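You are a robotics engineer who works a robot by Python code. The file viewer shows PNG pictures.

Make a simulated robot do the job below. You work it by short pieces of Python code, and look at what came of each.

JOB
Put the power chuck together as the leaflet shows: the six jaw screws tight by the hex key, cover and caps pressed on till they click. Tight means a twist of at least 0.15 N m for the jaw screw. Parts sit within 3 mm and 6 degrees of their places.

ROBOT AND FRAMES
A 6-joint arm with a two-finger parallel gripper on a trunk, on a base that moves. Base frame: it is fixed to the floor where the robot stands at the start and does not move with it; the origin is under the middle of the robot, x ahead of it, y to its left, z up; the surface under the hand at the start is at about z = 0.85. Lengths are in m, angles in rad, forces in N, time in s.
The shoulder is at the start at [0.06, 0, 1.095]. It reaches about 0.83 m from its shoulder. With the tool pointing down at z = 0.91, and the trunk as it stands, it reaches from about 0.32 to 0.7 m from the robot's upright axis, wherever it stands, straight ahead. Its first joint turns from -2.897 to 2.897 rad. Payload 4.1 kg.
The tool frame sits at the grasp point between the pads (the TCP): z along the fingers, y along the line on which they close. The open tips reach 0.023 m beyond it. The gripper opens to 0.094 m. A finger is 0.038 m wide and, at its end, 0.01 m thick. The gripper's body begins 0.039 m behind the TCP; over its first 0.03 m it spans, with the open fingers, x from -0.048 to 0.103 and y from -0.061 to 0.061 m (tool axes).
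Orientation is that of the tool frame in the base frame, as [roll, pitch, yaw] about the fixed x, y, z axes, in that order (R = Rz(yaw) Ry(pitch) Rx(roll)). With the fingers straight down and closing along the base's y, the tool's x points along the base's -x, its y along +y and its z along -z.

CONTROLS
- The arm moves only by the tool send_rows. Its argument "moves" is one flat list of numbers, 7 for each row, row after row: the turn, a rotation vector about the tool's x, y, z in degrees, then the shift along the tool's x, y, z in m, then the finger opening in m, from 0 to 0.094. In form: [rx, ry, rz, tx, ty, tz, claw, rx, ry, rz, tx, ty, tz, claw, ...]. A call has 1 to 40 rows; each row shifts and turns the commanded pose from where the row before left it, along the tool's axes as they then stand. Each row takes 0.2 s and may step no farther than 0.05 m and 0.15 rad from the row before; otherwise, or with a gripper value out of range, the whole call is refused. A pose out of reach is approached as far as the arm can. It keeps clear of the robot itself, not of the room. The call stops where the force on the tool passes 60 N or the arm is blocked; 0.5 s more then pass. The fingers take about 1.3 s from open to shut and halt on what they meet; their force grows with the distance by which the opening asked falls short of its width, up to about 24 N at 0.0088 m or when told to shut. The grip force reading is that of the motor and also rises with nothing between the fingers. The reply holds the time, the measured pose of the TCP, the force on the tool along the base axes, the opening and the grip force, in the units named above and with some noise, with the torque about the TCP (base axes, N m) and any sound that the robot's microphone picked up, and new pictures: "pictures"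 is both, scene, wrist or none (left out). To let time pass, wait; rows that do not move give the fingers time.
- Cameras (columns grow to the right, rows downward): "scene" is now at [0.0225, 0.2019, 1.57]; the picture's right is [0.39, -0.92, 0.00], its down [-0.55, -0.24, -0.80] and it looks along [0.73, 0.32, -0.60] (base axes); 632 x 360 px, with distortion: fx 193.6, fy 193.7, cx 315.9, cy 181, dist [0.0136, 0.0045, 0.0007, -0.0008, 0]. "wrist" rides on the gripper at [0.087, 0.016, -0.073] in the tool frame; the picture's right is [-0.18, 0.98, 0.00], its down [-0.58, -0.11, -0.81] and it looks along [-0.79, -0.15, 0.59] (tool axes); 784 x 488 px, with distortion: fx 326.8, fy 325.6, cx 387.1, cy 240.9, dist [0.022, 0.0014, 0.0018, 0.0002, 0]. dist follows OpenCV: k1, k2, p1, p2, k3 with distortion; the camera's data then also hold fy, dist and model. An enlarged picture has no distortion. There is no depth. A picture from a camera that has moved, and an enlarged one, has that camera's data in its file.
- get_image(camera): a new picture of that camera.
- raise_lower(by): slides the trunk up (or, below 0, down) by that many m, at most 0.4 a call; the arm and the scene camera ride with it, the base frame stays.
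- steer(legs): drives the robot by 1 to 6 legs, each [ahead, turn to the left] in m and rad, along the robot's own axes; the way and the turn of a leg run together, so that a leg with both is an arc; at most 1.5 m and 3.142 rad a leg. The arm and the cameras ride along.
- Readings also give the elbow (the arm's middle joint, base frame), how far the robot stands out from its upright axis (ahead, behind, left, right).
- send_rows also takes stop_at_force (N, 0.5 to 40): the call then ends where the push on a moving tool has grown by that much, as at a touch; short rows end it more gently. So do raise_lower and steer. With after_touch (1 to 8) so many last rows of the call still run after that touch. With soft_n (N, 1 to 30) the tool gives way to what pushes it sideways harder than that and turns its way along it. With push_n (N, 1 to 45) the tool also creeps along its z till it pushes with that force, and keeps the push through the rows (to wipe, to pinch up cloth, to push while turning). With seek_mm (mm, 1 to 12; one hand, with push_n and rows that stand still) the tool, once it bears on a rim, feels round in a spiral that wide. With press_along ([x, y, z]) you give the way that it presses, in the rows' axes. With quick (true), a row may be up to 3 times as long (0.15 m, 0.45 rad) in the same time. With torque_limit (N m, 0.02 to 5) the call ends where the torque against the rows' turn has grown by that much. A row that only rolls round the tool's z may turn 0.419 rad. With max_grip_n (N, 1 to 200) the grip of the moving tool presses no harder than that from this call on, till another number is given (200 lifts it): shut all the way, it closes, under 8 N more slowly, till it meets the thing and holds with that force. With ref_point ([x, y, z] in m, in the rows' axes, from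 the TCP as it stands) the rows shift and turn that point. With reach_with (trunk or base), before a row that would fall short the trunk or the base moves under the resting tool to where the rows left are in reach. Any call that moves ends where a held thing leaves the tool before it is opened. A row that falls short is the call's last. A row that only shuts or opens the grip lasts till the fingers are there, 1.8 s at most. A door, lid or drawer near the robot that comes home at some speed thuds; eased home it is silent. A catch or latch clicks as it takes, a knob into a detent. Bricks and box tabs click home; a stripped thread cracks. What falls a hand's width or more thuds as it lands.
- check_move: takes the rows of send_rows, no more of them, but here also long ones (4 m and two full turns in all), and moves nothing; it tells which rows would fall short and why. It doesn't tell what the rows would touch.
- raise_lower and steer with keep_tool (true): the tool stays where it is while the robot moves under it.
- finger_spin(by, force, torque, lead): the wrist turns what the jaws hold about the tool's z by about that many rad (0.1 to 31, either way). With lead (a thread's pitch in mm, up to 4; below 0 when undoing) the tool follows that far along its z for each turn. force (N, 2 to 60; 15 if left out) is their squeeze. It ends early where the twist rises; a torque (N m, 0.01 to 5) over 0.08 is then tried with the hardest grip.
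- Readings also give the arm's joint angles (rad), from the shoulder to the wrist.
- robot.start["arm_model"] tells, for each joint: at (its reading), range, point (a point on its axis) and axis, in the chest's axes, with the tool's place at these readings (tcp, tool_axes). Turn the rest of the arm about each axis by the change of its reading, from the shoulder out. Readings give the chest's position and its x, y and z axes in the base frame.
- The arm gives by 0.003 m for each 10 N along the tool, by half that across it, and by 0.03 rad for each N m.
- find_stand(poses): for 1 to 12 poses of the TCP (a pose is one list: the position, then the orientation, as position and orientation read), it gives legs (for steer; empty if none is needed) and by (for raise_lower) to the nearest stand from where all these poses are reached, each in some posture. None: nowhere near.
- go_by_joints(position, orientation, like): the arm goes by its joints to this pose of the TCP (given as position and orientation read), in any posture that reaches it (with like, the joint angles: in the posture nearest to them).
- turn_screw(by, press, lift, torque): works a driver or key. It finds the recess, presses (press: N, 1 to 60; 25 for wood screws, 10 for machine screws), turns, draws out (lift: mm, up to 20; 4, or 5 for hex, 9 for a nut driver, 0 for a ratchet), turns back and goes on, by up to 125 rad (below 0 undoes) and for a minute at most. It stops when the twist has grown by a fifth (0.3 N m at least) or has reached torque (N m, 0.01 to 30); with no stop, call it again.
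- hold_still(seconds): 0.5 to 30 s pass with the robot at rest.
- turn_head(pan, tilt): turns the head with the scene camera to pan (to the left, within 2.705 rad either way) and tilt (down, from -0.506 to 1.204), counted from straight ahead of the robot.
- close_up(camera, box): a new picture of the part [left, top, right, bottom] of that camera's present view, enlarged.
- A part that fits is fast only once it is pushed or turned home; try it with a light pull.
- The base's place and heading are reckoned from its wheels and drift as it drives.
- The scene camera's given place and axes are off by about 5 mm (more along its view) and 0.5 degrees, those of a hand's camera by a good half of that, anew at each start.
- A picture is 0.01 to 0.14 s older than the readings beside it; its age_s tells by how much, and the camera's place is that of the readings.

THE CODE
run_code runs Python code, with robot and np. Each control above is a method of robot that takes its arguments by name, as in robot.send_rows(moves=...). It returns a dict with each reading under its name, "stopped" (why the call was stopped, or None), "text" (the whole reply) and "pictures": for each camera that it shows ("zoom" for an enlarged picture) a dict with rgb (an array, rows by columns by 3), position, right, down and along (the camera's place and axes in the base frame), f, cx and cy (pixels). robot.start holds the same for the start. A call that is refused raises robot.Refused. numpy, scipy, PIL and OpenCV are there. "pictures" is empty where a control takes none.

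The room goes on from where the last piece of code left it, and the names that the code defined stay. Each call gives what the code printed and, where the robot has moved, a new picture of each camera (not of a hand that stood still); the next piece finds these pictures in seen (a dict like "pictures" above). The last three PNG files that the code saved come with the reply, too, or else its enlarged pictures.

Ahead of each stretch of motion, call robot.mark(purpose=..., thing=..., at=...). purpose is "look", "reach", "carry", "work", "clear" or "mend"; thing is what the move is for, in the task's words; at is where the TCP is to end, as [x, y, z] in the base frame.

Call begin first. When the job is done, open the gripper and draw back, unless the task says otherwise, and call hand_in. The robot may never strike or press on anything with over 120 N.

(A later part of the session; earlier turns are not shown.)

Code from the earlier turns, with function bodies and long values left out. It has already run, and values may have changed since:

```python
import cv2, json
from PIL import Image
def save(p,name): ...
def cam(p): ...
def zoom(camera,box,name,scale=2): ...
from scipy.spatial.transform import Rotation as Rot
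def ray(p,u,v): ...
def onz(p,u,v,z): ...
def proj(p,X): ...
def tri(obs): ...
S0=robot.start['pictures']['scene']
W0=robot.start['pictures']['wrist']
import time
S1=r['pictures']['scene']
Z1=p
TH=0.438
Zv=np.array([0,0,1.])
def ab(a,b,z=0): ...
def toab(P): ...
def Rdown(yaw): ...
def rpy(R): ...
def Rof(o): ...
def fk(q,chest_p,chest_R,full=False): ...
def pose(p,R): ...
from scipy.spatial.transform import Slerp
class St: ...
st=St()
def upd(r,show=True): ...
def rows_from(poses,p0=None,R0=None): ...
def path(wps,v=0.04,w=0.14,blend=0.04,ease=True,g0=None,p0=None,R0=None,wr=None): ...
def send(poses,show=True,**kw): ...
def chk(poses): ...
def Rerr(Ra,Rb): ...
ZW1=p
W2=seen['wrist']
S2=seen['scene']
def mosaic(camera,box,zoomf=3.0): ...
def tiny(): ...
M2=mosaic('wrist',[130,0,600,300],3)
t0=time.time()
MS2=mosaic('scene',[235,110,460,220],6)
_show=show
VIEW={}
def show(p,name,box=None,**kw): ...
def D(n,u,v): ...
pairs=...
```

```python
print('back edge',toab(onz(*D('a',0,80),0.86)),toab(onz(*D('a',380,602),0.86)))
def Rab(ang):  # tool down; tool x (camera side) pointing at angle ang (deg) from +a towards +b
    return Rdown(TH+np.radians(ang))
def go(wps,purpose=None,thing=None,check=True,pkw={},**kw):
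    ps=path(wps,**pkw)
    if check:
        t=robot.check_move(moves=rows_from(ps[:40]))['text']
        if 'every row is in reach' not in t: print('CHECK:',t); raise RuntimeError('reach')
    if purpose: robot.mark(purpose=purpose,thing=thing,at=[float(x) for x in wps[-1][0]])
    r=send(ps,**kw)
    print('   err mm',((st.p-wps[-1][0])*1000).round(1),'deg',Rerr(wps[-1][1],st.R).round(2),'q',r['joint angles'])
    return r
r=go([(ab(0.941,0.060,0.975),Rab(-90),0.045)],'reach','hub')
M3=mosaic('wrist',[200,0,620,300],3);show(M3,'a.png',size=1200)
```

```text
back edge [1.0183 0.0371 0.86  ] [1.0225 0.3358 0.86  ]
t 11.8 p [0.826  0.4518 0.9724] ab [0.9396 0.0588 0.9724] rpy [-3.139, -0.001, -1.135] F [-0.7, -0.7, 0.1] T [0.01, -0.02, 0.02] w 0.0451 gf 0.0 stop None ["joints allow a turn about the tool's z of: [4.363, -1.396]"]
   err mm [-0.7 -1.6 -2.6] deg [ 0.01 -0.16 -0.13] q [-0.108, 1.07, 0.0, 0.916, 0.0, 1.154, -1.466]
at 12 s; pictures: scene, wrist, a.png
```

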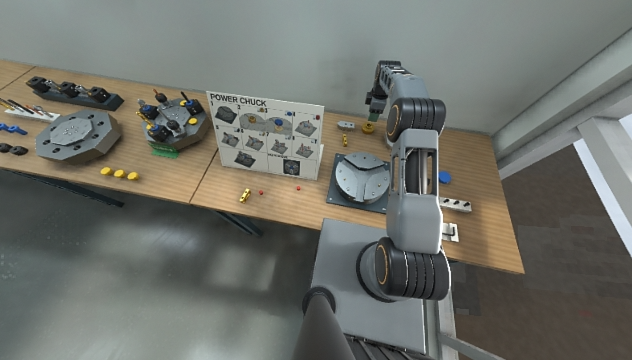

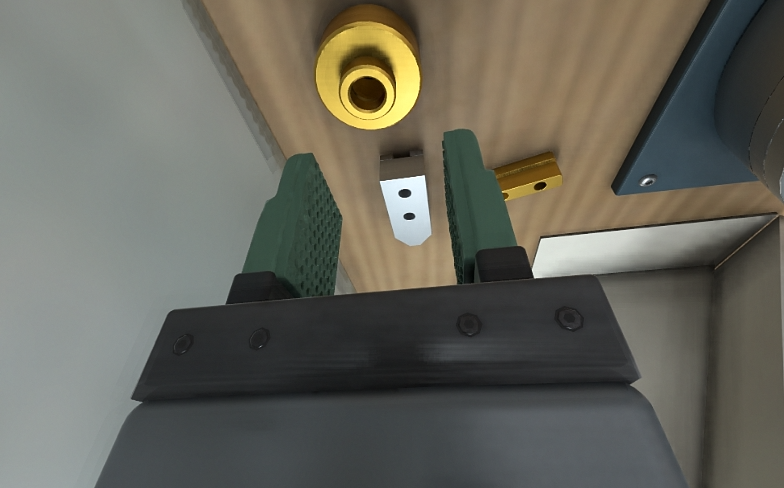

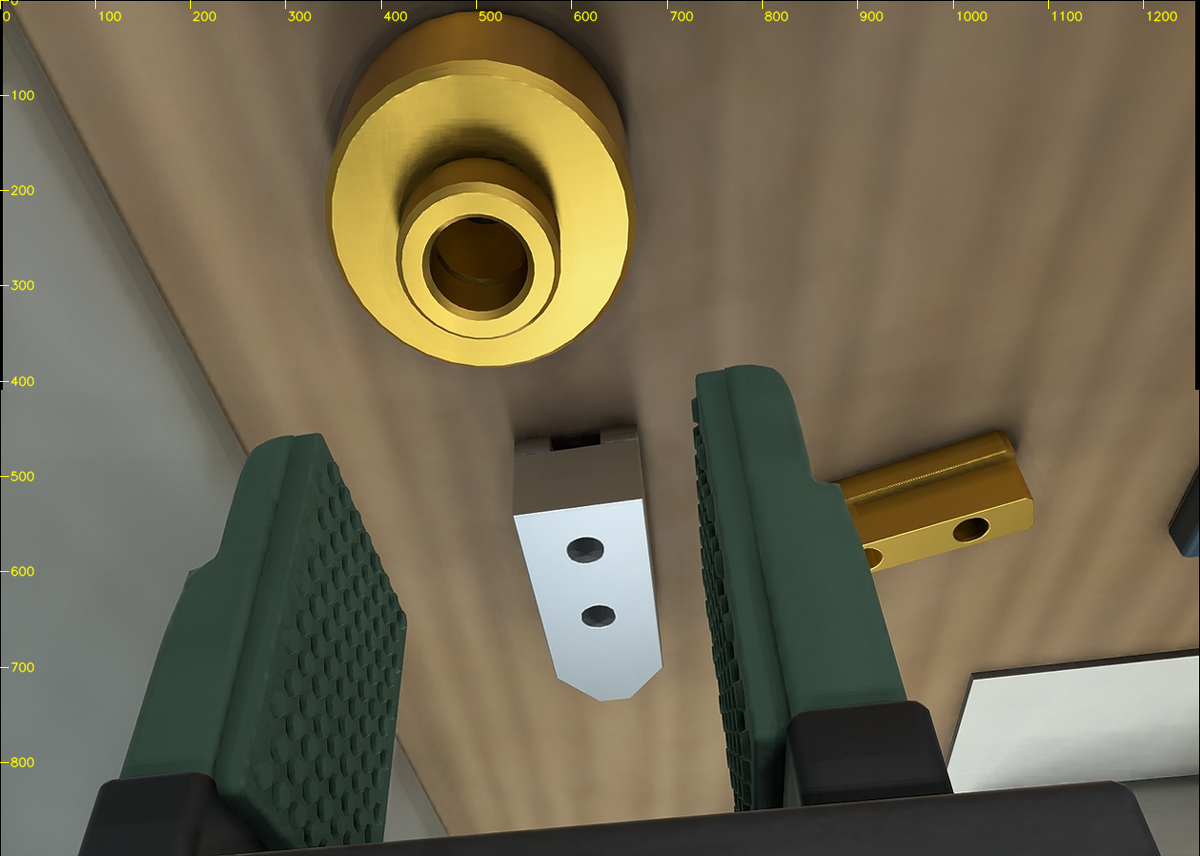

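```python
from scipy.optimize import least_squares
from scipy.ndimage import map_coordinates
CAL={'wrist':np.zeros(6),'scene':np.zeros(6)}  # mount correction in camera axes: rotvec, shift
def campose(v,cal=None):
    Rm=np.stack([v['right'],v['down'],v['along']],1); U,_,Vt=np.linalg.svd(Rm); Rm=U@Vt
    d=(CAL[v.get('cam','wrist')] if cal is None else cal)
    return np.array(v['position'])+Rm@d[3:6],Rm@Rot.from_rotvec(d[:3]).as_matrix()
def pj(v,X,cal=None):
    o,Rm=campose(v,cal); c=(np.atleast_2d(X)-o)@Rm
    z=np.where(c[:,2]>1e-3,c[:,2],1e-3)
    return np.stack([v['cx']+v['f']*c[:,0]/z,v['cy']+v['f']*c[:,1]/z],1)
def ray(p,u,v):
    f=p['f']; fy=p.get('fy',f)
    if p.get('dist') is not None:
        K=np.array([[f,0,p['cx']],[0,fy,p['cy']],[0,0,1.]])
        x,y=cv2.undistortPoints(np.array([[[u,v]]],float),K,np.array(p['dist'],float))[0,0]
    else: x,y=(u-p['cx'])/f,(v-p['cy'])/fy
    camn=p.get('cam') or ('wrist' if abs(p['rgb'].shape[1]-784)<2 or abs(p['rgb'].shape[0]-488)<2 else 'scene')
    o,Rm=campose(p,CAL[camn]); d=Rm@np.array([x,y,1.]); return o,d/np.linalg.norm(d)
def prep(v):
    if 'g' not in v:
        im=np.asarray(v['rgb']).astype(np.float32)
        v['g']=cv2.GaussianBlur(np.sqrt(im+8)*16,(0,0),0.9)
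        r_,g_,b_=im[...,0],im[...,1],im[...,2]
        m=((g_>r_*1.18+4)&(g_>b_*1.03)).astype(np.uint8)
        m=cv2.morphologyEx(m,cv2.MORPH_OPEN,np.ones((5,5),np.uint8))
        v['mask']=cv2.dilate(m,np.ones((9,9),np.uint8))>0
    return v
def circ(c,r,a0=0,a1=360,n=48):
    t=np.radians(np.linspace(a0,a1,n)); return np.array(c)+r*np.stack([np.cos(t),np.sin(t),0*t],1)
def seg(p,q,n=12,m=0.08):
    t=np.linspace(m,1-m,n)[:,None]; return np.array(p)*(1-t)+np.array(q)*t
def search(v,uv,k,thr=3.0):
    prep(v); t=np.gradient(uv,axis=0); t/=np.linalg.norm(t,axis=1,keepdims=True)+1e-9; nrm=np.stack([-t[:,1],t[:,0]],1)
    s=np.arange(-k-1,k+1.01,0.5); H,W=v['g'].shape[:2]
    prof=0
    for dt in (-1.5,0,1.5):
        Pn=uv[:,None,:]+nrm[:,None,:]*s[None,:,None]+t[:,None,:]*dt
        prof=prof+np.stack([map_coordinates(v['g'][...,c],[Pn[...,1],Pn[...,0]],order=1,mode='nearest') for c in range(3)],-1)/3
    g=np.linalg.norm(prof[:,2:]-prof[:,:-2],axis=-1); ss=s[1:-1]
    gw=g*np.exp(-0.5*(ss/(k*0.8))**2)[None]
    i=np.clip(np.argmax(gw,1),1,len(ss)-2); ar=np.arange(len(uv))
    a,b,c=g[ar,i-1],g[ar,i],g[ar,i+1]; den=a-2*b+c
    off=np.where(den<-1e-6,0.5*(a-c)/np.where(den<-1e-6,den,-1),0).clip(-1,1)
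    d=ss[i]+off*0.5; e=uv+nrm*d[:,None]
    ok=(b>thr)&(e[:,0]>6)&(e[:,0]<W-6)&(e[:,1]>6)&(e[:,1]<H-6)&(abs(d)<k-0.3)
    ei=np.clip(np.round(e).astype(int),0,[W-1,H-1]); ok&=~v['mask'][ei[:,1],ei[:,0]]
    return e,nrm,ok
def fit(model,par,free,views,ks=(10,6,3,2),prior=None,verbose=True,thr=3.0):
    """model(par,view)-> list of 3D polylines"""
    par=dict(par); x0=np.array([par[k] for k in free],float)
    for k in ks:
        obs=[[search(v,pj(v,L),k,thr) for L in model(par,v)] for v in views]
        def res(x,split=False):
            q=dict(par); q.update(zip(free,x)); out=[]
            for v,ob in zip(views,obs):
                Ls=model(q,v); uv=pj(v,np.concatenate(Ls)); e=np.concatenate([o[0] for o in ob]);n=np.concatenate([o[1] for o in ob]);ok=np.concatenate([o[2] for o in ob])
                out.append((((uv-e)*n).sum(1))[ok]*v.get('wt',1))
            if split: return out
            if prior: out.append(np.array([(q[kk]-m)/sg for kk,(m,sg) in prior.items()]))
            return np.concatenate(out)
        sol=least_squares(res,[par[k_] for k_ in free],loss='cauchy',f_scale=max(0.5,k/5),x_scale=1e-3)
        par.update(zip(free,sol.x))
    if verbose:
        try: sd=np.sqrt(np.diag(np.linalg.inv(sol.jac.T@sol.jac)))
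        except Exception: sd=np.full(len(free),np.nan)
        print('fit:',', '.join('%s=%.5f(%.5f)'%(k_,par[k_],s_) for k_,s_ in zip(free,sd)),'| n,med px',[(len(o),round(float(np.median(abs(o))),2) if len(o) else None) for o in res(sol.x,True)])
    return par
def over(v,model,par,name,pad=40,size=900,box=None,**kw):
    Ls=[pj(v,L) for L in model(par,v)]; a=np.concatenate(Ls);H,W=v['rgb'].shape[:2]
    if box is None: box=[max(0,a[:,0].min()-pad),max(0,a[:,1].min()-pad),min(W,a[:,0].max()+pad),min(H,a[:,1].max()+pad)]
    return show(v,name,box=box,size=size,lines=Ls,**kw)
def camang(v,c): 
    o=campose(v)[0]; return np.degrees(np.arctan2(o[1]-c[1],o[0]-c[0]))
def hubm(p,v):
    c=ab(p['a'],p['b']);an=camang(v,c)
    return [circ(c+Zv*p['zt'],p['rb']),circ(c+Zv*p['zt'],p['ri']),circ(c+Zv*p['zs'],p['R']-p['ch'],an-70,an+70,24),circ(c+Zv*(p['zs']-p['ch']),p['R'],an-70,an+70,24),circ(c+Zv*p['zs'],p['R']-p['ch'],an+140,an+220,16),circ(c+Zv*p['z0'],p['R']-p['ch'],an-50,an+50,20)]
M3['cam']=M2['cam']='wrist'
X,res=tri([D('a',478.5,266),(M2,186/0.99502,141/0.99502)]);print(toab(X),res)
print(tri([D('a',585,549.5),(M2,325/0.99502,320.5/0.99502)]))
Xa=toab(X)
hp=dict(a=Xa[0],b=Xa[1],zt=Xa[2],rb=0.012,ri=0.009,zs=Xa[2]-0.009,R=0.026,ch=0.0012,z0=Xa[2]-0.036)
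over(M3,hubm,hp,'a.png');over(M2,hubm,hp,'b.png',size=700)
```

```text
[0.951  0.0653 0.8787] [0.0002 0.0002]
(array([0.7912, 0.5328, 0.8744]), array([0.0004, 0.0004]))
at 12 s; pictures: a.png, b.png
```

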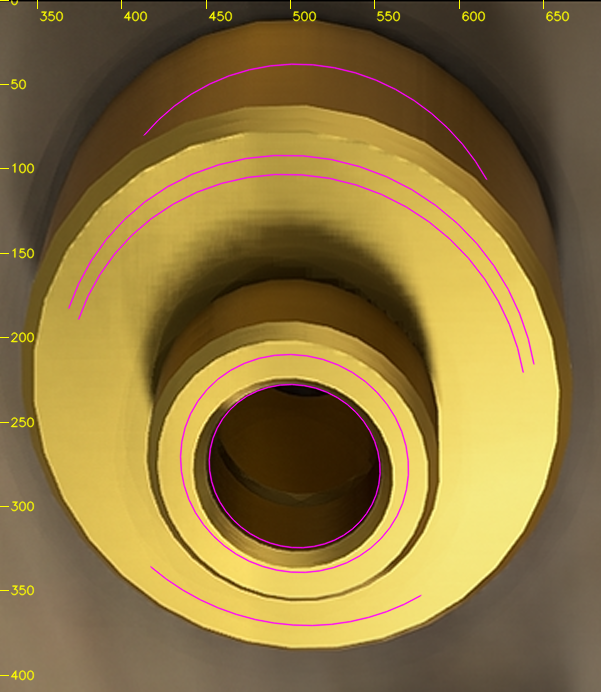

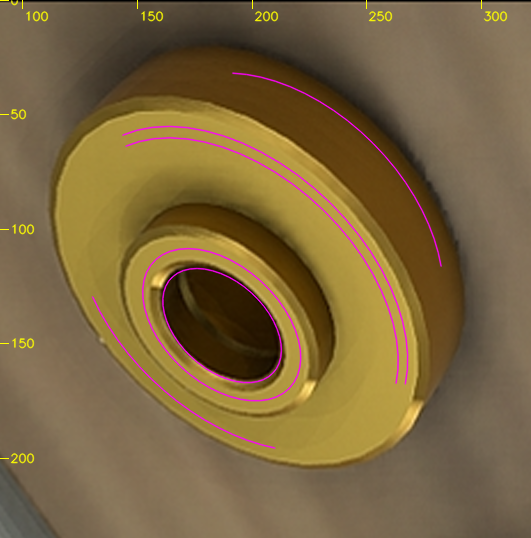

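```python
OBS=[]  # (name, view, u, v, sigma_px, stand)
def addobs(name,d,sig,stand): OBS.append((name,d[0],d[1],d[2],sig,stand))
MS2['cam']='scene';ZW1['cam']='wrist';Z1['cam']='scene'
for k,(a,b) in pairs.items():
    if k in('leafbase',): pass
    addobs(k,(M2,a[0]/0.99502,a[1]/0.99502),1.0,'A');addobs(k,(MS2,b[0]/1.00521,b[1]/1.00521),1.0,'A')
s3=1200/M3['rgb'].shape[1]
s3=1200/max(M3['rgb'].shape[1],M3['rgb'].shape[0]*1.3);print(s3)
for k,(u,v) in {'hub top':(478.5,266),'jaw1 h1':(585,549.5),'jaw1 h2':(598.5,616),'tn2 h2':(971,529),'leafbase':(972,680)}.items(): addobs(k,(M3,u/s3,v/s3),1.0,'A')
for k,(u,v) in {'pscrFR':(499,126),'pscrFL':(773,429),'scrR2':(526,367),'nipR':(418,389),'scrL2':(659,490),'nipL':(613,551),'scrL1':(578,586),'scrB':(383,597),'cornR_out2':(637,376),'cornL_out2':(678,419),'cornL_out':(519,617),'cornB_out':(459,619),'cornL_in1':(499,537),'cornL_in2':(536,483),'cornB_in':(432,538),'leafbase':(447,641)}.items(): addobs(k,(ZW1,(u+.5)/1.5-.5,(v+.5)/1.5-.5),1.0,'0')
for k,(u,v) in {'hub top':(688,163),'jaw1 h1':(587.5,196),'jaw1 h2':(554,201),'tn2 h1':(575,268.5),'tn2 h2':(590,290.5),'scrB':(666.5,333),'nipB':(726.5,316.5),'scrL1':(616,436),'nipL':(658.5,463),'scrL2':(699.5,509),'scrR2':(846,481.5),'nipR':(863,425),'pscrFR':(941,557),'pscrFL':(630,620),'pscrBL':(583,383.5),'cornL_out':(593,391),'cornB_out':(610,362),'cornL_out2':(760,539),'cornR_out2':(806,532),'leafbase':(471,358),'cap2':(413.5,635)}.items(): addobs(k,(Z1,(u+.5)/2-.5,(v+.5)/2-.5),1.0,'0')
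for k,(u,v) in {'pscrFR':(892.5,593),'scrR2':(829,499.5),'nipR':(867.5,448.5),'cornR_out2':(774,534)}.items(): addobs(k,(MS2,u/1.00521,v/1.00521),1.0,'A')
W0['cam']='wrist'
def undist(v,u,w):
    K=np.array([[v['f'],0,v['cx']],[0,v['fy'],v['cy']],[0,0,1.]]);x,y=cv2.undistortPoints(np.array([[[u,w]]],float),K,np.array(v['dist'],float))[0,0];return v['cx']+v['f']*x,v['cy']+v['f']*y
for k,(u,v) in {'hub top':(685.5,193.5),'scrR2':(664,15.5),'nipR':(644,62.5),'nipB':(717.5,110.5),'scrB':(765,88.5),'pscrFR':(571,4.5),'tn2 h2':(773.5,114),'tn2 h1':(776,125),'jaw1 h1':(753,166.5),'jaw1 h2':(775,157.5)}.items(): addobs(k,(W0,*undist(W0,u,v)),1.2,'0')
def BA(OBS,verbose=True):
    names=sorted({o[0] for o in OBS}); names=[n for n in names if sum(o[0]==n for o in OBS)>1]
    stands=[s for s in sorted({o[5] for o in OBS}) if s!='A']
    X0=np.array([tri([(o[1],o[2],o[3]) for o in OBS if o[0]==n])[0] for n in names])
    def res(x):
        cw,cs=x[:6],x[6:12];dr=x[12:12+3*len(stands)].reshape(-1,3);X=x[12+3*len(stands):].reshape(-1,3);out=[]
        for n,v,u,w,sg,s in OBS:
            if n not in names: continue
            P_=X[names.index(n)]
            if s!='A':
                d=dr[stands.index(s)];P_=Rot.from_rotvec([0,0,d[2]]).apply(P_)+[d[0],d[1],0]
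            out+=list((pj(v,P_,cw if v['cam']=='wrist' else cs)[0]-[u,w])/sg)
        return np.r_[out,cw[:3]/0.005,cw[3:]/0.003,cs[:3]/0.009,cs[3:]/[0.005,0.005,0.008],(dr/[0.01,0.01,0.02]).ravel()]
    sol=least_squares(res,np.r_[CAL['wrist'],CAL['scene'],np.zeros(3*len(stands)),X0.ravel()],loss='soft_l1',x_scale=1e-3)
    x=sol.x;sd=np.sqrt(np.diag(np.linalg.inv(sol.jac.T@sol.jac)))
    print('wrist',x[:6],sd[:6],'\nscene',x[6:12],sd[6:12],'\ndrift',x[12:12+3*len(stands)],'rms',np.sqrt(np.mean(res(x)**2)))
    X=x[12+3*len(stands):].reshape(-1,3);S_=sd[12+3*len(stands):].reshape(-1,3)
    if verbose:
        for n,P_,s_ in zip(names,X,S_): print(n,toab(P_),s_)
    rr=res(x);ob=[o for o in OBS if o[0] in names]
    print('big:',[(o[0],o[1]['cam'],o[5],rr[2*i:2*i+2].round(1)) for i,o in enumerate(ob) if np.linalg.norm(rr[2*i:2*i+2])>2.5])
    return x,dict(zip(names,X))
xba,PT=BA(OBS)
```

```text
0.9531374106433678
wrist [-0.0018 -0.0057 -0.001   0.0023 -0.0018 -0.0021] [0.0019 0.0031 0.0021 0.0012 0.0031 0.0023] 
scene [ 0.0005 -0.002   0.0129 -0.0079  0.0052 -0.0117] [0.0028 0.0031 0.0033 0.0029 0.0032 0.0042] 
drift [0.0081 0.0025 0.0082] rms 0.5946637655076322
cap2 [0.5795 0.3224 0.859 ] [0.0013 0.0011 0.0041]
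cornB_in [0.6866 0.0991 0.9156] [0.0007 0.0007 0.004 ]
cornB_out [0.7232 0.1587 0.916 ] [0.0008 0.0008 0.004 ]
cornL_in1 [0.6615 0.1144 0.9168] [0.0007 0.0006 0.004 ]
cornL_in2 [0.6221 0.0924 0.9173] [0.0008 0.0005 0.004 ]
cornL_out [0.6978 0.1739 0.9169] [0.0008 0.0008 0.004 ]
cornL_out2 [0.5519 0.0942 0.9163] [0.0009 0.0006 0.004 ]
cornR_out2 [0.5513 0.0639 0.9154] [0.0011 0.0011 0.0041]
hub top [0.9488 0.0612 0.8825] [0.0008 0.0013 0.0041]
jaw1 h1 [0.9413 0.1432 0.8764] [0.0008 0.0012 0.004 ]
jaw1 h2 [0.9414 0.1692 0.8768] [0.0008 0.0013 0.0039]
leafbase [0.8222 0.2561 0.8511] [0.001  0.0008 0.0039]
nipB [0.7328 0.0755 0.9246] [0.0007 0.0007 0.004 ]
nipL [0.6192 0.1444 0.9252] [0.0008 0.0006 0.004 ]
nipR [0.6158 0.0115 0.925 ] [0.001  0.0008 0.004 ]
plateBL [0.7784 0.1939 0.8589] [0.0008 0.001  0.0042]
plateFL [0.5386 0.1994 0.8589] [0.0011 0.0009 0.0041]
pscrBL [0.763  0.1791 0.8617] [0.0008 0.0009 0.0041]
pscrFL [0.5535 0.1843 0.8603] [0.001  0.0008 0.004 ]
pscrFR [ 0.549  -0.0254  0.859 ] [0.0011 0.001  0.0041]
scrB [0.7352 0.1166 0.9195] [0.0007 0.0007 0.004 ]
scrL1 [0.6547 0.1656 0.9191] [0.0008 0.0007 0.004 ]
scrL2 [0.5817 0.1255 0.9193] [0.0009 0.0006 0.004 ]
scrR2 [0.58   0.032  0.9182] [0.001  0.0008 0.004 ]
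tn2 h1 [0.8695 0.1653 0.8716] [0.0009 0.0012 0.0041]
tn2 h2 [0.8441 0.1591 0.8714] [0.0008 0.0007 0.0039]
big: [('cornB_out', 'scene', 'A', array([-0.4, -4.3])), ('cornL_in1', 'scene', 'A', array([0.4, 2.7]))]
at 12 s; pictures: none, as the robot has not moved
```

```python
CAL['wrist']=xba[:6].copy();CAL['scene']=xba[6:12].copy()
Xa=toab(PT['hub top'])
hp=dict(a=Xa[0],b=Xa[1],zt=Xa[2],rb=0.0138,ri=0.010,zs=Xa[2]-0.0085,R=0.0285,ch=0.0012,z0=Xa[2]-0.035)
hp=fit(hubm,hp,['a','b','zt','rb','ri','zs','R','z0'],[M2,M3],ks=(6,4,3,2))
over(M3,hubm,hp,'a.png',size=700)
```

```text
fit: a=0.94879(0.00004), b=0.06106(0.00006), zt=0.88375(0.00012), rb=0.01384(0.00003), ri=0.01020(0.00003), zs=0.87442(0.00015), R=0.02789(0.00004), z0=0.84233(0.00026) | n,med px [(150, 0.24), (152, 0.13)]
at 12 s; pictures: a.png
```

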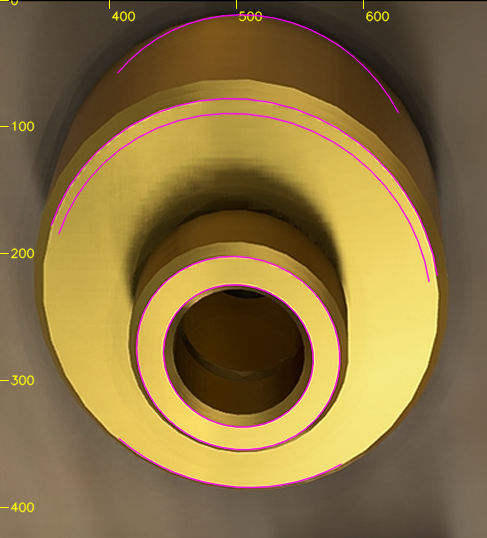

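```python
r=go([(ab(0.9488,0.0611,0.909),Rab(-90),0.040)],'reach','hub')
M4=mosaic('wrist',[255,60,516,222],3)
over(M4,hubm,hp,'a.png',size=800,pad=100)
hp2=fit(hubm,hp,['a','b','zt','zs'],[M3,M4],ks=(10,6,3,2))
```

```text
t 13.4 p [0.8325 0.4592 0.9109] ab [0.9487 0.0628 0.9109] rpy [3.139, 0.0, -1.13] F [0.7, 1.1, -0.2] T [-0.04, -0.02, -0.01] w 0.0402 gf 0.1 stop None ["joints allow a turn about the tool's z of: [4.363, -1.396]"]
   err mm [-0.8  1.5  1.9] deg [-0.06  0.13  0.16] q [-0.108, 1.229, 0.0, 0.803, 0.0, 1.112, -1.471]
fit: a=0.94879(0.00003), b=0.06105(0.00007), zt=0.88378(0.00013), zs=0.87449(0.00016) | n,med px [(152, 0.12), (0, None)]
at 13 s; pictures: scene, wrist, a.png
```

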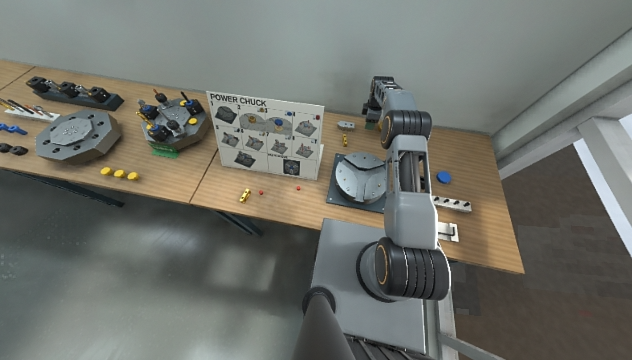

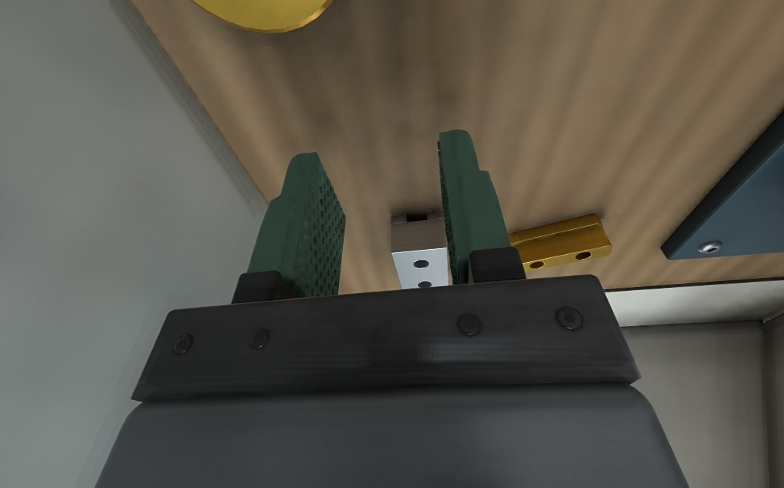

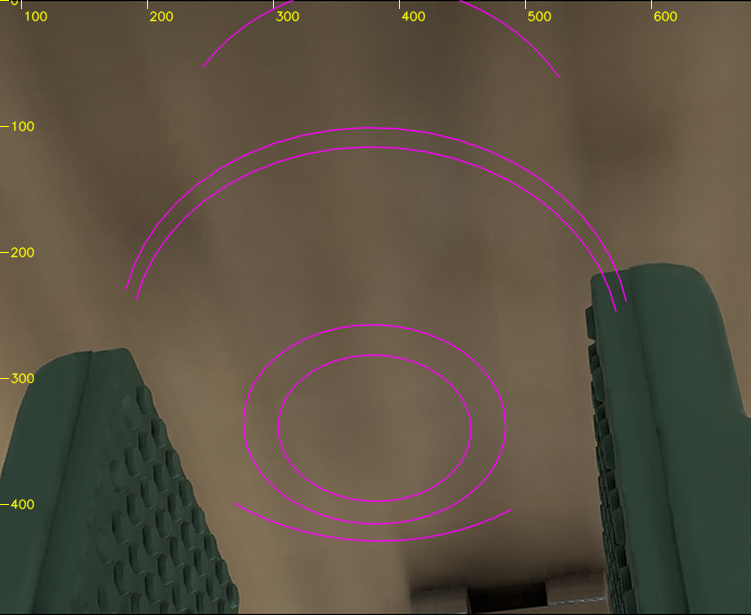

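```python
print(r['text'])
M4=mosaic('wrist',[130,0,520,300],3);show(M4,'a.png',size=1000)
p=zoom('scene',[330,95,420,155],'b.png',2)
for u,v in [(270,32),(200,5),(330,3)]: print(toab(onz(seen['wrist'],u,v,0.874)))
```

```text
t: 13.4
position: [0.8325, 0.4592, 0.9109]
orientation: [3.139, 0.0, -1.13]
contact_force: [0.7, 1.1, -0.2]
torque: [-0.04, -0.02, -0.01]
gripper_width: 0.0402
gripper_force: 0.1
joint angles: [-0.108, 1.229, 0.0, 0.803, 0.0, 1.112, -1.471]
elbow: [0.5615, 0.2959, 1.2084]
joints allow a turn about the tool's z of: [4.363, -1.396]
trunk travel left (down, up): [-0.565, 0.025]
robot x, y, heading: [0.2421, 0.1128, 0.428]
stands out: [0.728, 0.258, 0.29, 0.268]
chest position: [0.2426, 0.1134, 1.1355]
chest axes: [[0.9085, 0.418, 0.0], [-0.418, 0.9085, -0.0001], [0.0, 0.0001, 1.0]]
head pan, tilt: [0.199, 1.1]
[0.9723 0.0084 0.874 ]
[ 0.9884 -0.0013  0.874 ]
[0.9522 0.0046 0.874 ]
at 13 s; pictures: a.png, b.png
```

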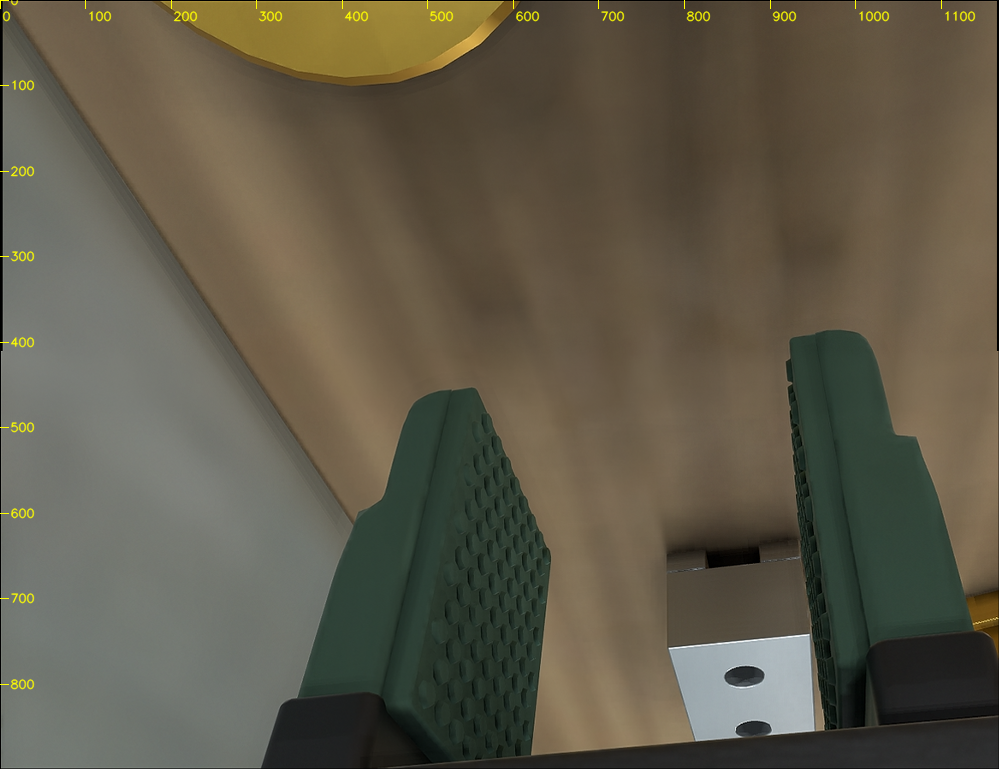

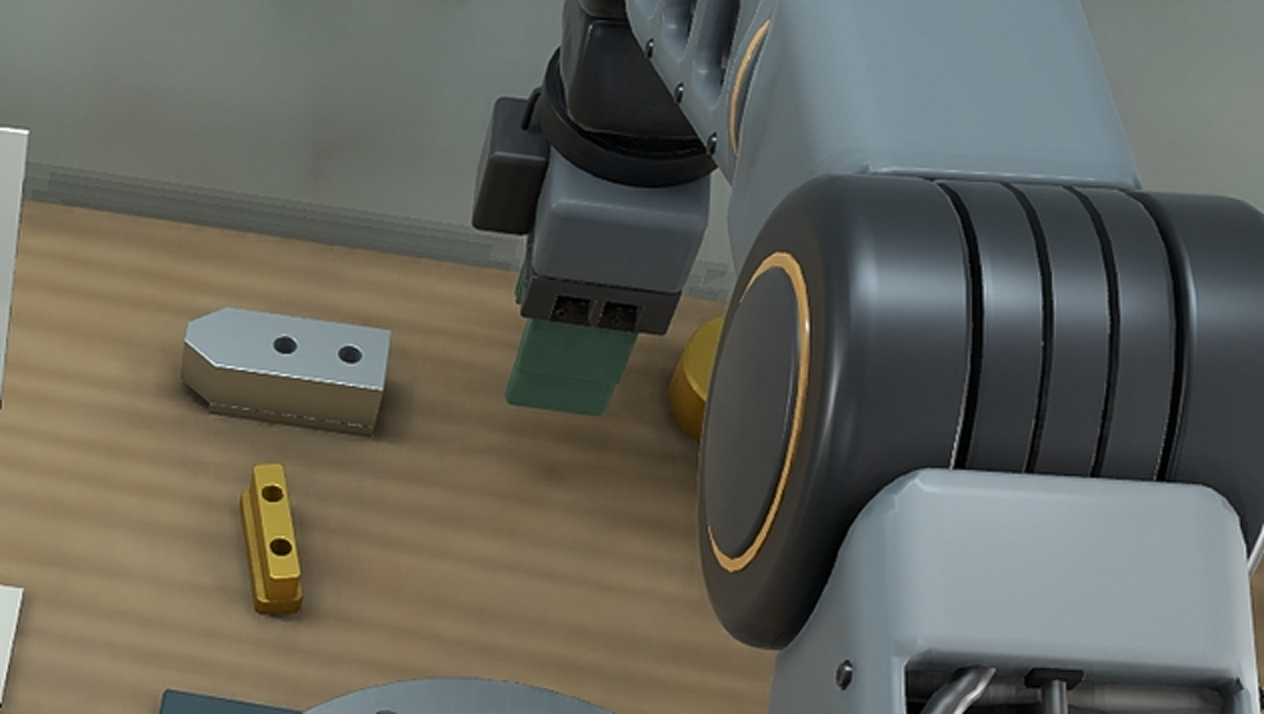

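```python
pts=np.array([toab(onz(*D('a',u,v),0.8744)) for u,v in [(172,2),(230,42),(300,67),(350,73),(400,70),(450,48),(500,2)]])
s=least_squares(lambda c:np.hypot(pts[:,0]-c[0],pts[:,1]-c[1])-0.0267,[0.967,-0.02]);print(s.x,s.fun)
hubxy=s.x
# wall: vertical corner line seen from two stands
def hray(v,u,w):
    o,d=ray(v,u,w);return toab(o)[:2],toab(d)[:2]/np.linalg.norm(d[:2])
S0['cam']=S1['cam']=S2['cam']='scene'
p=zoom('scene',[470,0,632,150],'a.png',1.5)
im=np.asarray(S0['rgb']).astype(np.uint8)[0:220,380:600];Image.fromarray(cv2.resize(im,None,fx=3,fy=3,interpolation=cv2.INTER_CUBIC)).save('b.png')
ps=path([(st.p+[0,0,0.03],st.R,0.04),(ab(hubxy[0],hubxy[1],0.945),Rab(180),0.042),(ab(hubxy[0],hubxy[1],0.897),Rab(180),0.042)]);chk(ps)
```

```text
[ 0.9674 -0.0189] [-0.0001  0.0002 -0.     -0.0001  0.0001  0.     -0.0001]
every row is in reach
at 13 s; pictures: scene, wrist, a.png, b.png
```

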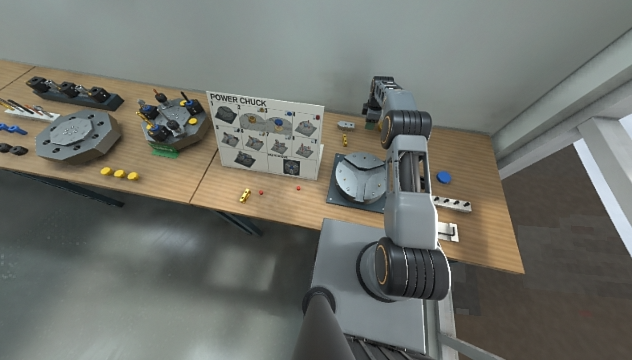

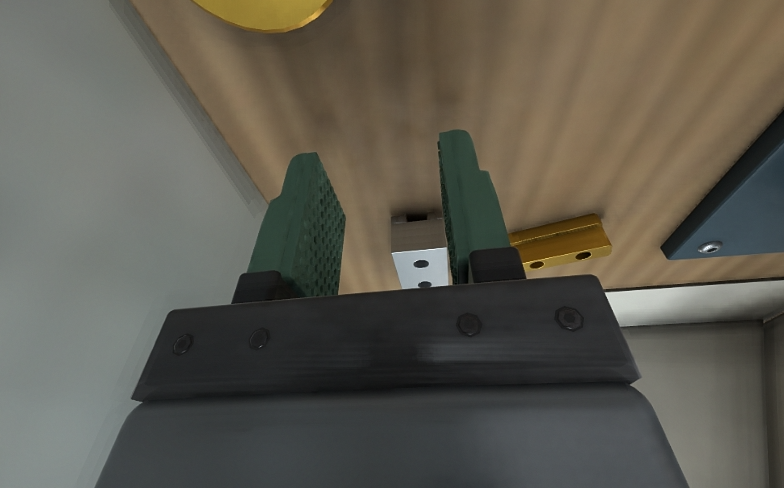

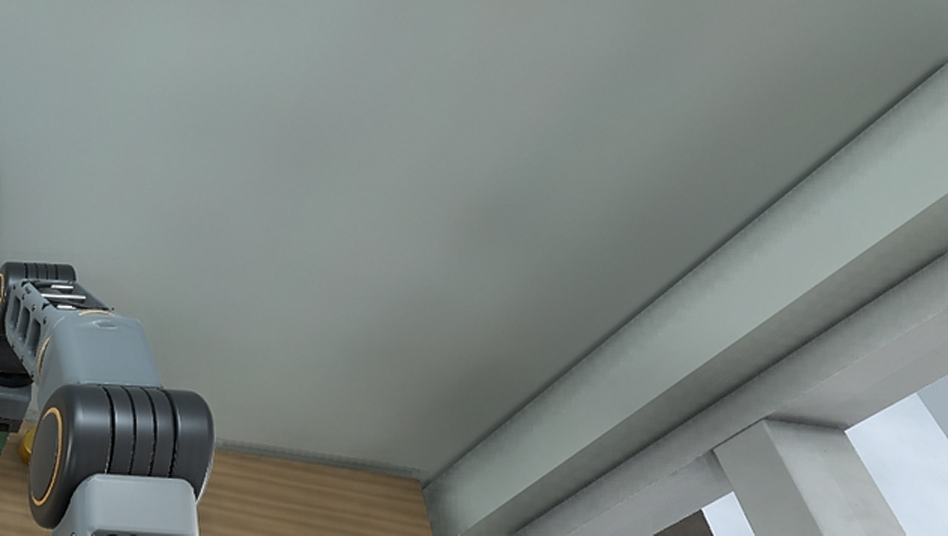

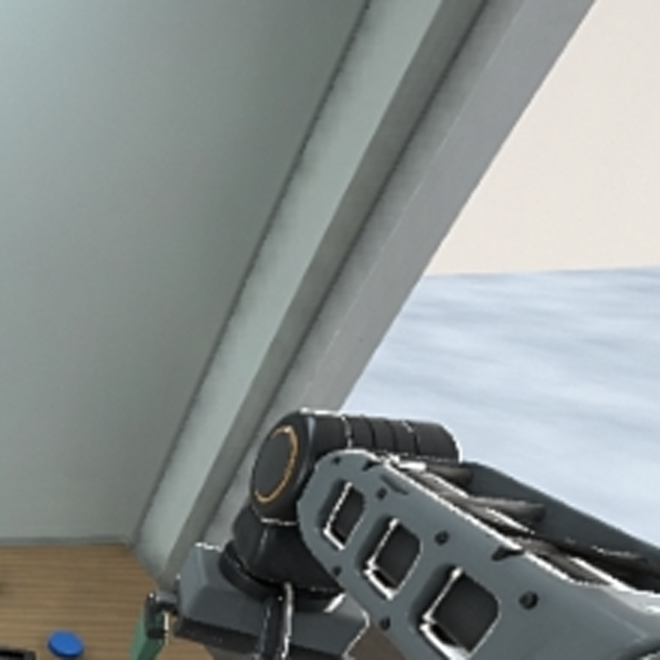

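```python
o1,d1=hray(S0,380+365/3,0);o2,d2=hray(p|{'cam':'scene'},(948+.5)/1.5-.5,(62+.5)/1.5-.5)
t=np.linalg.solve(np.stack([d1,-d2],1),o2-o1);print('wall corner',o1+t[0]*d1)
# track the commanded pose: calls start from the last commanded pose
r=go([(ab(0.942,0.03,0.945),Rab(-125),0.042),(ab(0.945,-0.01,0.95),Rab(-175),0.042),(ab(0.9674,-0.0189,0.935),Rab(180),0.042)],'mend','hub',pkw=dict(blend=0.02))
print(r['stands out'])
M5=mosaic('wrist',[255,10,516,300],3)
hp.update(a=0.9674,b=-0.0189)
over(M5,hubm,hp,'a.png',size=800,pad=100)
```

```text
wall corner [ 0.9175 -0.4376]
t 16.7 p [0.8859 0.3925 0.9342] ab [ 0.9687 -0.0203  0.9342] rpy [3.141, -0.002, -2.704] F [0.0, -0.1, 0.3] T [0.0, -0.01, -0.01] w 0.0422 gf 0.0 stop None ["joints allow a turn about the tool's z of: [2.967, -2.967]"]
   err mm [ 1.8 -0.7 -0.8] deg [-0.02  0.12 -0.02] q [0.021, 1.288, 0.0, 0.614, 0.0, 1.241, -0.028]
[0.748, 0.258, 0.29, 0.268]
at 17 s; pictures: scene, wrist, a.png
```

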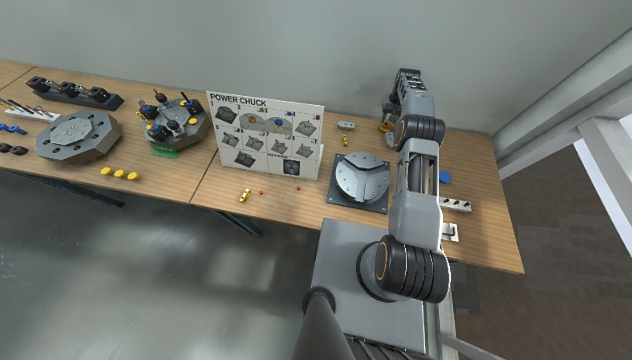

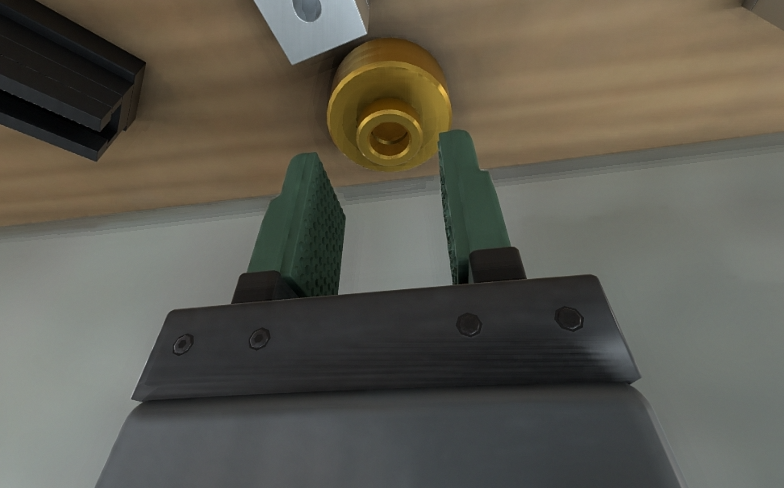

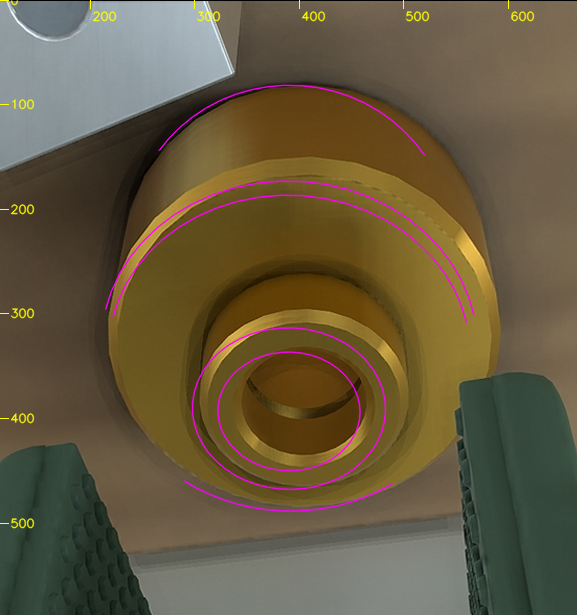

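```python
hp.update(b=-0.0167,a=0.967)
hp5=fit(hubm,hp,['a','b'],[M5],ks=(8,5,3,2))
hp5z=fit(hubm,hp5,['a','b','zt','zs'],[M5],ks=(3,2))
over(M5,hubm,hp5,'a.png',size=600,pad=30)
def down(xy_or_p,z,R=None,g=None,force=3.0,step=0.005,first=None,**kw):
    """guarded straight move to (xy,z); lateral part is done in the first rows"""
    R=st.R if R is None else R; g=st.grip if g is None else g
    tgt=np.array([xy_or_p[0],xy_or_p[1],z]);n=max(1,int(np.ceil(abs(z-st.p[2])/step)));k=first or min(2,n)
    sl=Slerp([0,1],Rot.from_matrix([st.R,R]));ps=[]
    for i in range(1,n+1):
        u=min(1,i/k);q=st.p+(tgt-st.p)*u;q[2]=st.p[2]+(z-st.p[2])*i/n;ps.append((q,sl(u).as_matrix(),g))
    return send(ps,stop_at_force=force,**kw)
robot.mark(purpose='reach',thing='hub',at=[float(x) for x in ab(hp5['a'],hp5['b'],0.897)])
r=down(ab(hp5['a'],hp5['b']),0.890,Rab(180),0.040,force=3.0)
```

```text
fit: a=0.96707(0.00003), b=-0.01666(0.00004) | n,med px [(143, 0.47)]
fit: a=0.96741(0.00009), b=-0.01670(0.00003), zt=0.88324(0.00013), zs=0.87372(0.00016) | n,med px [(142, 0.27)]
t 19.1 p [0.8832 0.396  0.8975] ab [ 0.9678 -0.016   0.8975] rpy [3.141, -0.002, -2.704] F [-0.7, 0.8, 2.2] T [0.06, -0.05, 0.02] w 0.04 gf 0.1 stop stopped in row 9: the force on the tool changed by as much as was asked; the commanded pose now lies on the row's line, as far along as the tool got ["joints allow a turn about the tool's z of: [2.967, -2.967]", "stopped in row 9: the force on the tool changed by as much as was asked; the commanded pose now lies on the row's line, as far along as the tool got"]
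at 19 s; pictures: scene, wrist, a.png
```

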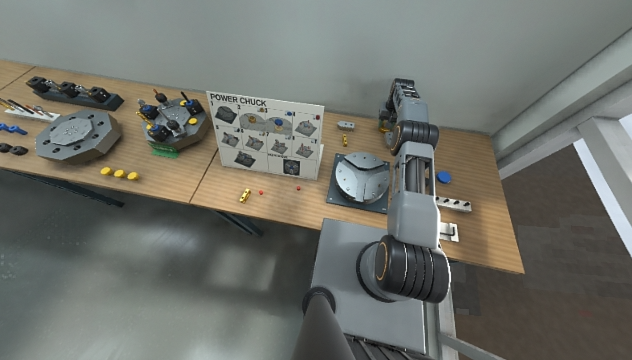

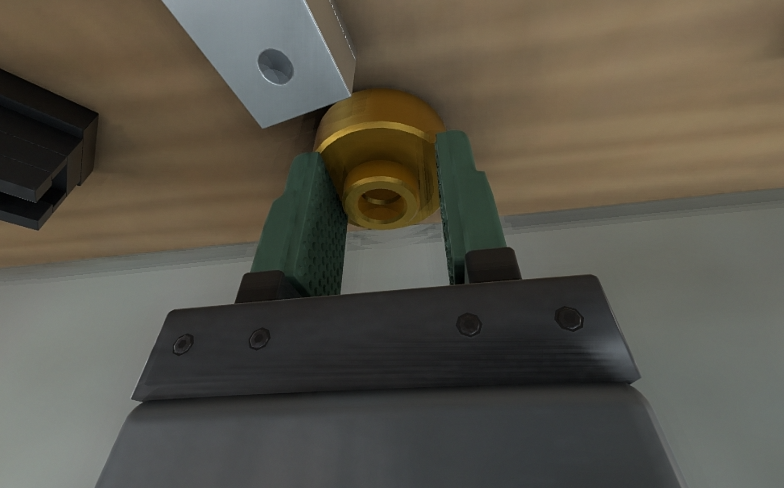

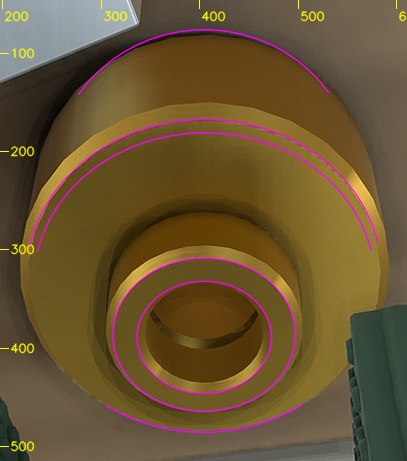

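```python
M6=mosaic('wrist',[255,70,516,232],3)
robot.mark(purpose='reach',thing='hub',at=[float(x) for x in st.p])
r=send([(st.p+[0,0,0.0005],st.R,0.040),(st.p+[0,0,0.0005],st.R,0.0)])
M7=mosaic('wrist',[255,70,516,232],3)
h6=fit(hubm,hp5z,['a','b','zt','zs'],[M6],ks=(8,5,3,2));h7=fit(hubm,h6,['a','b','zt','zs'],[M7],ks=(8,5,3,2))
print('hub in tool',st.R.T@(ab(h7['a'],h7['b'],h7['zt'])-st.p))
over(M7,hubm,h7,'a.png',size=700,pad=60)
```

```text
t 20.0 p [0.8829 0.3944 0.897 ] ab [ 0.9668 -0.0173  0.897 ] rpy [3.141, -0.002, -2.704] F [0.3, -0.8, 0.2] T [-0.07, -0.02, -0.02] w 0.0294 gf 23.9 stop None ["joints allow a turn about the tool's z of: [2.967, -2.967]"]
fit: a=0.96733(0.00016), b=-0.01620(0.00006), zt=0.88328(0.00018), zs=0.87427(0.00023) | n,med px [(49, 0.73)]
fit: a=0.96891(0.00014), b=-0.01651(0.00007), zt=0.88164(0.00014), zs=0.87241(0.00027) | n,med px [(42, 0.62)]
hub in tool [-0.0021  0.0008  0.0154]
at 20 s; pictures: scene, wrist, a.png
```

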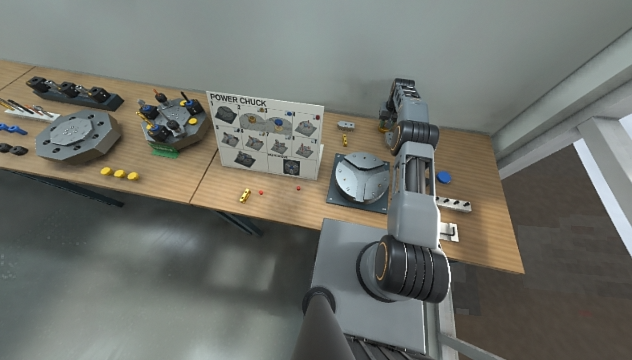

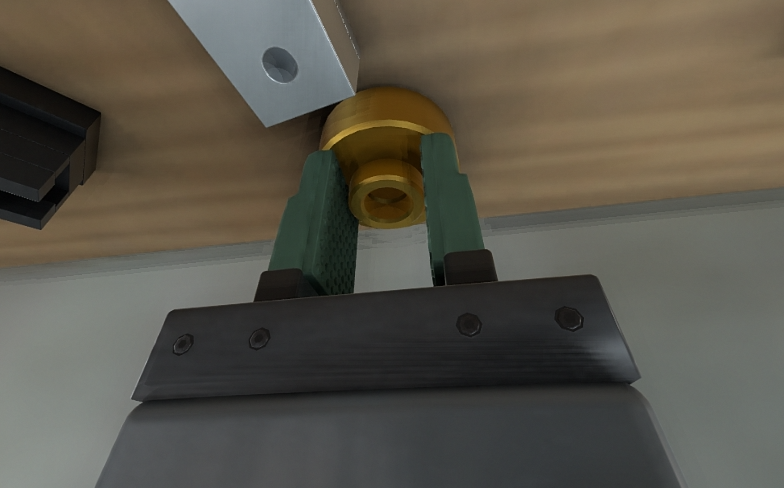

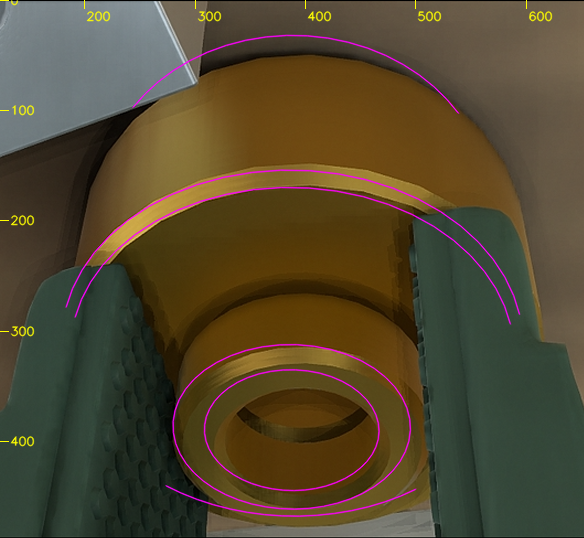

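```python
r=go([(ab(0.960,-0.017,0.99),Rab(180),0.0),(ab(0.75,0.05,1.0),Rab(180),0.0),(ab(0.656,0.077,0.985),Rab(180),0.0)],'carry','hub',pkw=dict(blend=0.04))
M8=mosaic('wrist',[0,0,784,300],3);show(M8,'a.png',size=1500)
```

```text
t 22.8 p [0.5593 0.3476 0.9834] ab [0.6539 0.0776 0.9834] rpy [3.141, 0.002, -2.705] F [0.6, -1.4, -5.8] T [-0.02, -0.03, 0.01] w 0.0294 gf 23.8 stop None ["joints allow a turn about the tool's z of: [2.793, -3.142]"]
   err mm [-2.1 -0.4 -1.6] deg [ 0.08 -0.09 -0.08] q [-0.243, 0.283, 0.0, 2.286, 0.002, 0.571, 0.236]
at 23 s; pictures: scene, wrist, a.png
```

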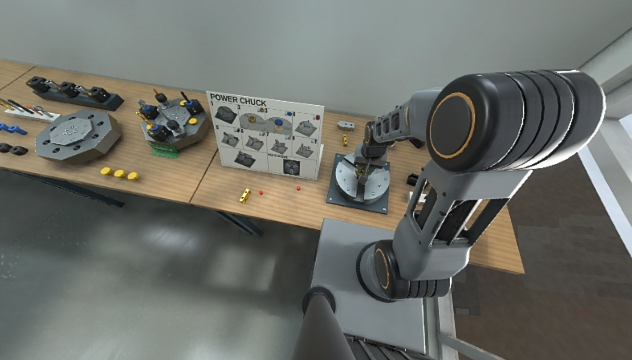

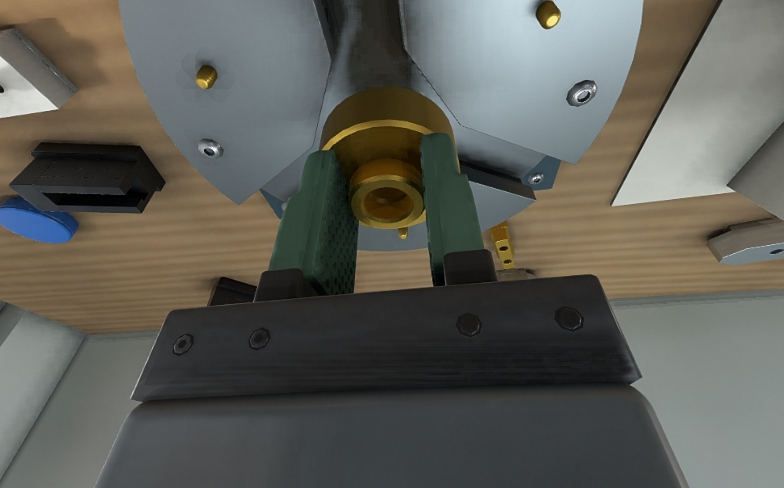

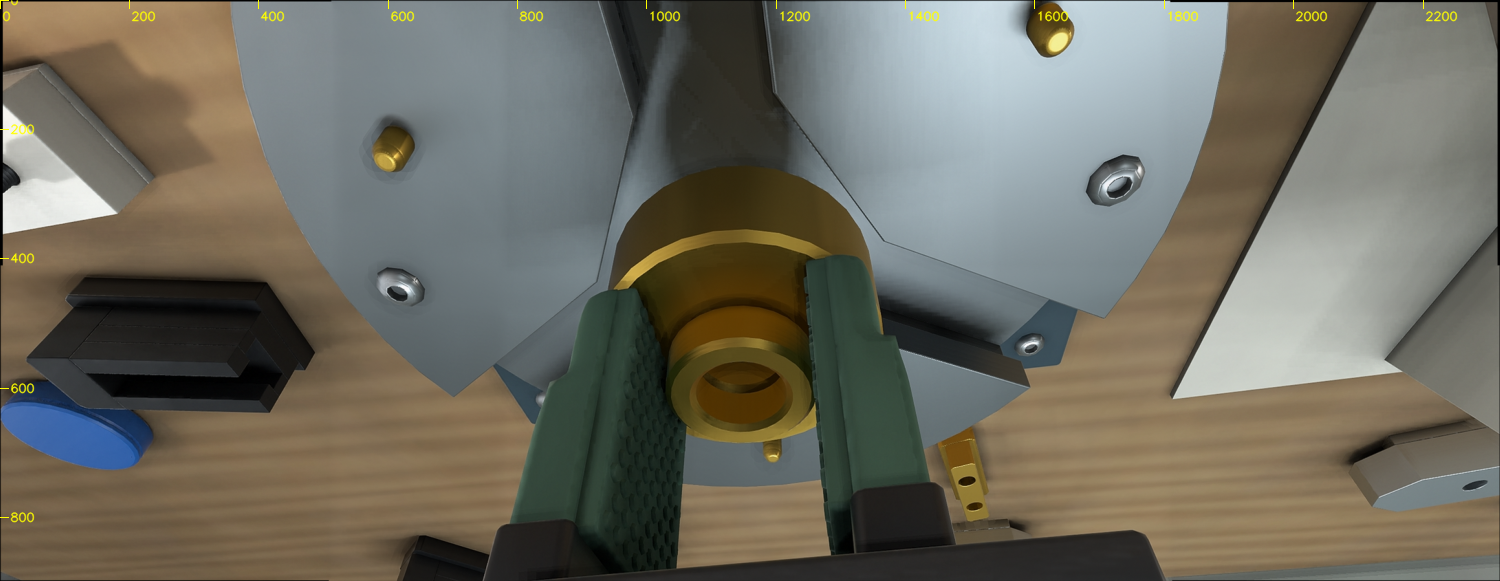

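```python
def uv2(ang): 
    t=TH+np.radians(ang); return np.array([np.cos(t),np.sin(t),0.]),np.array([-np.sin(t),np.cos(t),0.])
SL={'F':180,'L':60,'R':-60}   # slot directions (deg from +a)
def chuck_edges(p):
    c=ab(p['a'],p['b'],p['z']);R,w,h=p['R'],p['w'],p['h'];E={}
    ro=np.sqrt(R*R-w*w); ri=(h-w*np.sin(np.pi/3))/0.5; da=np.degrees(np.arcsin(w/R))
    for n,an in SL.items():
        u,t=uv2(an+p['psi']);u2,t2=uv2(an+120+p['psi'])
        E[n+'+']=seg(c+u*ri+t*w,c+u*ro+t*w,20);E[n+'-']=seg(c+u*ri-t*w,c+u*ro-t*w,20)
        E[n+'flat']=seg(c+u*ri+t*w,c+u2*ri-t2*w,10)
        a0=np.degrees(TH)+an+p['psi']
        E[n+'arc']=circ(c,R,a0+da+2,a0+120-da-2,40)
    return E
def chuckm(p,v): return list(chuck_edges(p).values())
cp=dict(a=0.656,b=0.077,z=0.9165,psi=-1.46,R=0.105,w=0.015,h=0.030)
over(M8,chuckm,cp,'a.png',size=1300)
cp=fit(chuckm,cp,['a','b','z','psi','R','w','h'],[M8,M2],ks=(14,8,4,3,2))
over(M8,chuckm,cp,'a.png',size=1300);over(M2,chuckm,cp,'b.png',size=900)
```

```text
fit: a=0.65748(0.00007), b=0.07717(0.00003), z=0.92023(0.00010), psi=-1.20527(0.03090), R=0.10401(0.00008), w=0.01478(0.00004), h=0.02967(0.00004) | n,med px [(138, 0.26), (89, 0.53)]
at 23 s; pictures: a.png, b.png
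```

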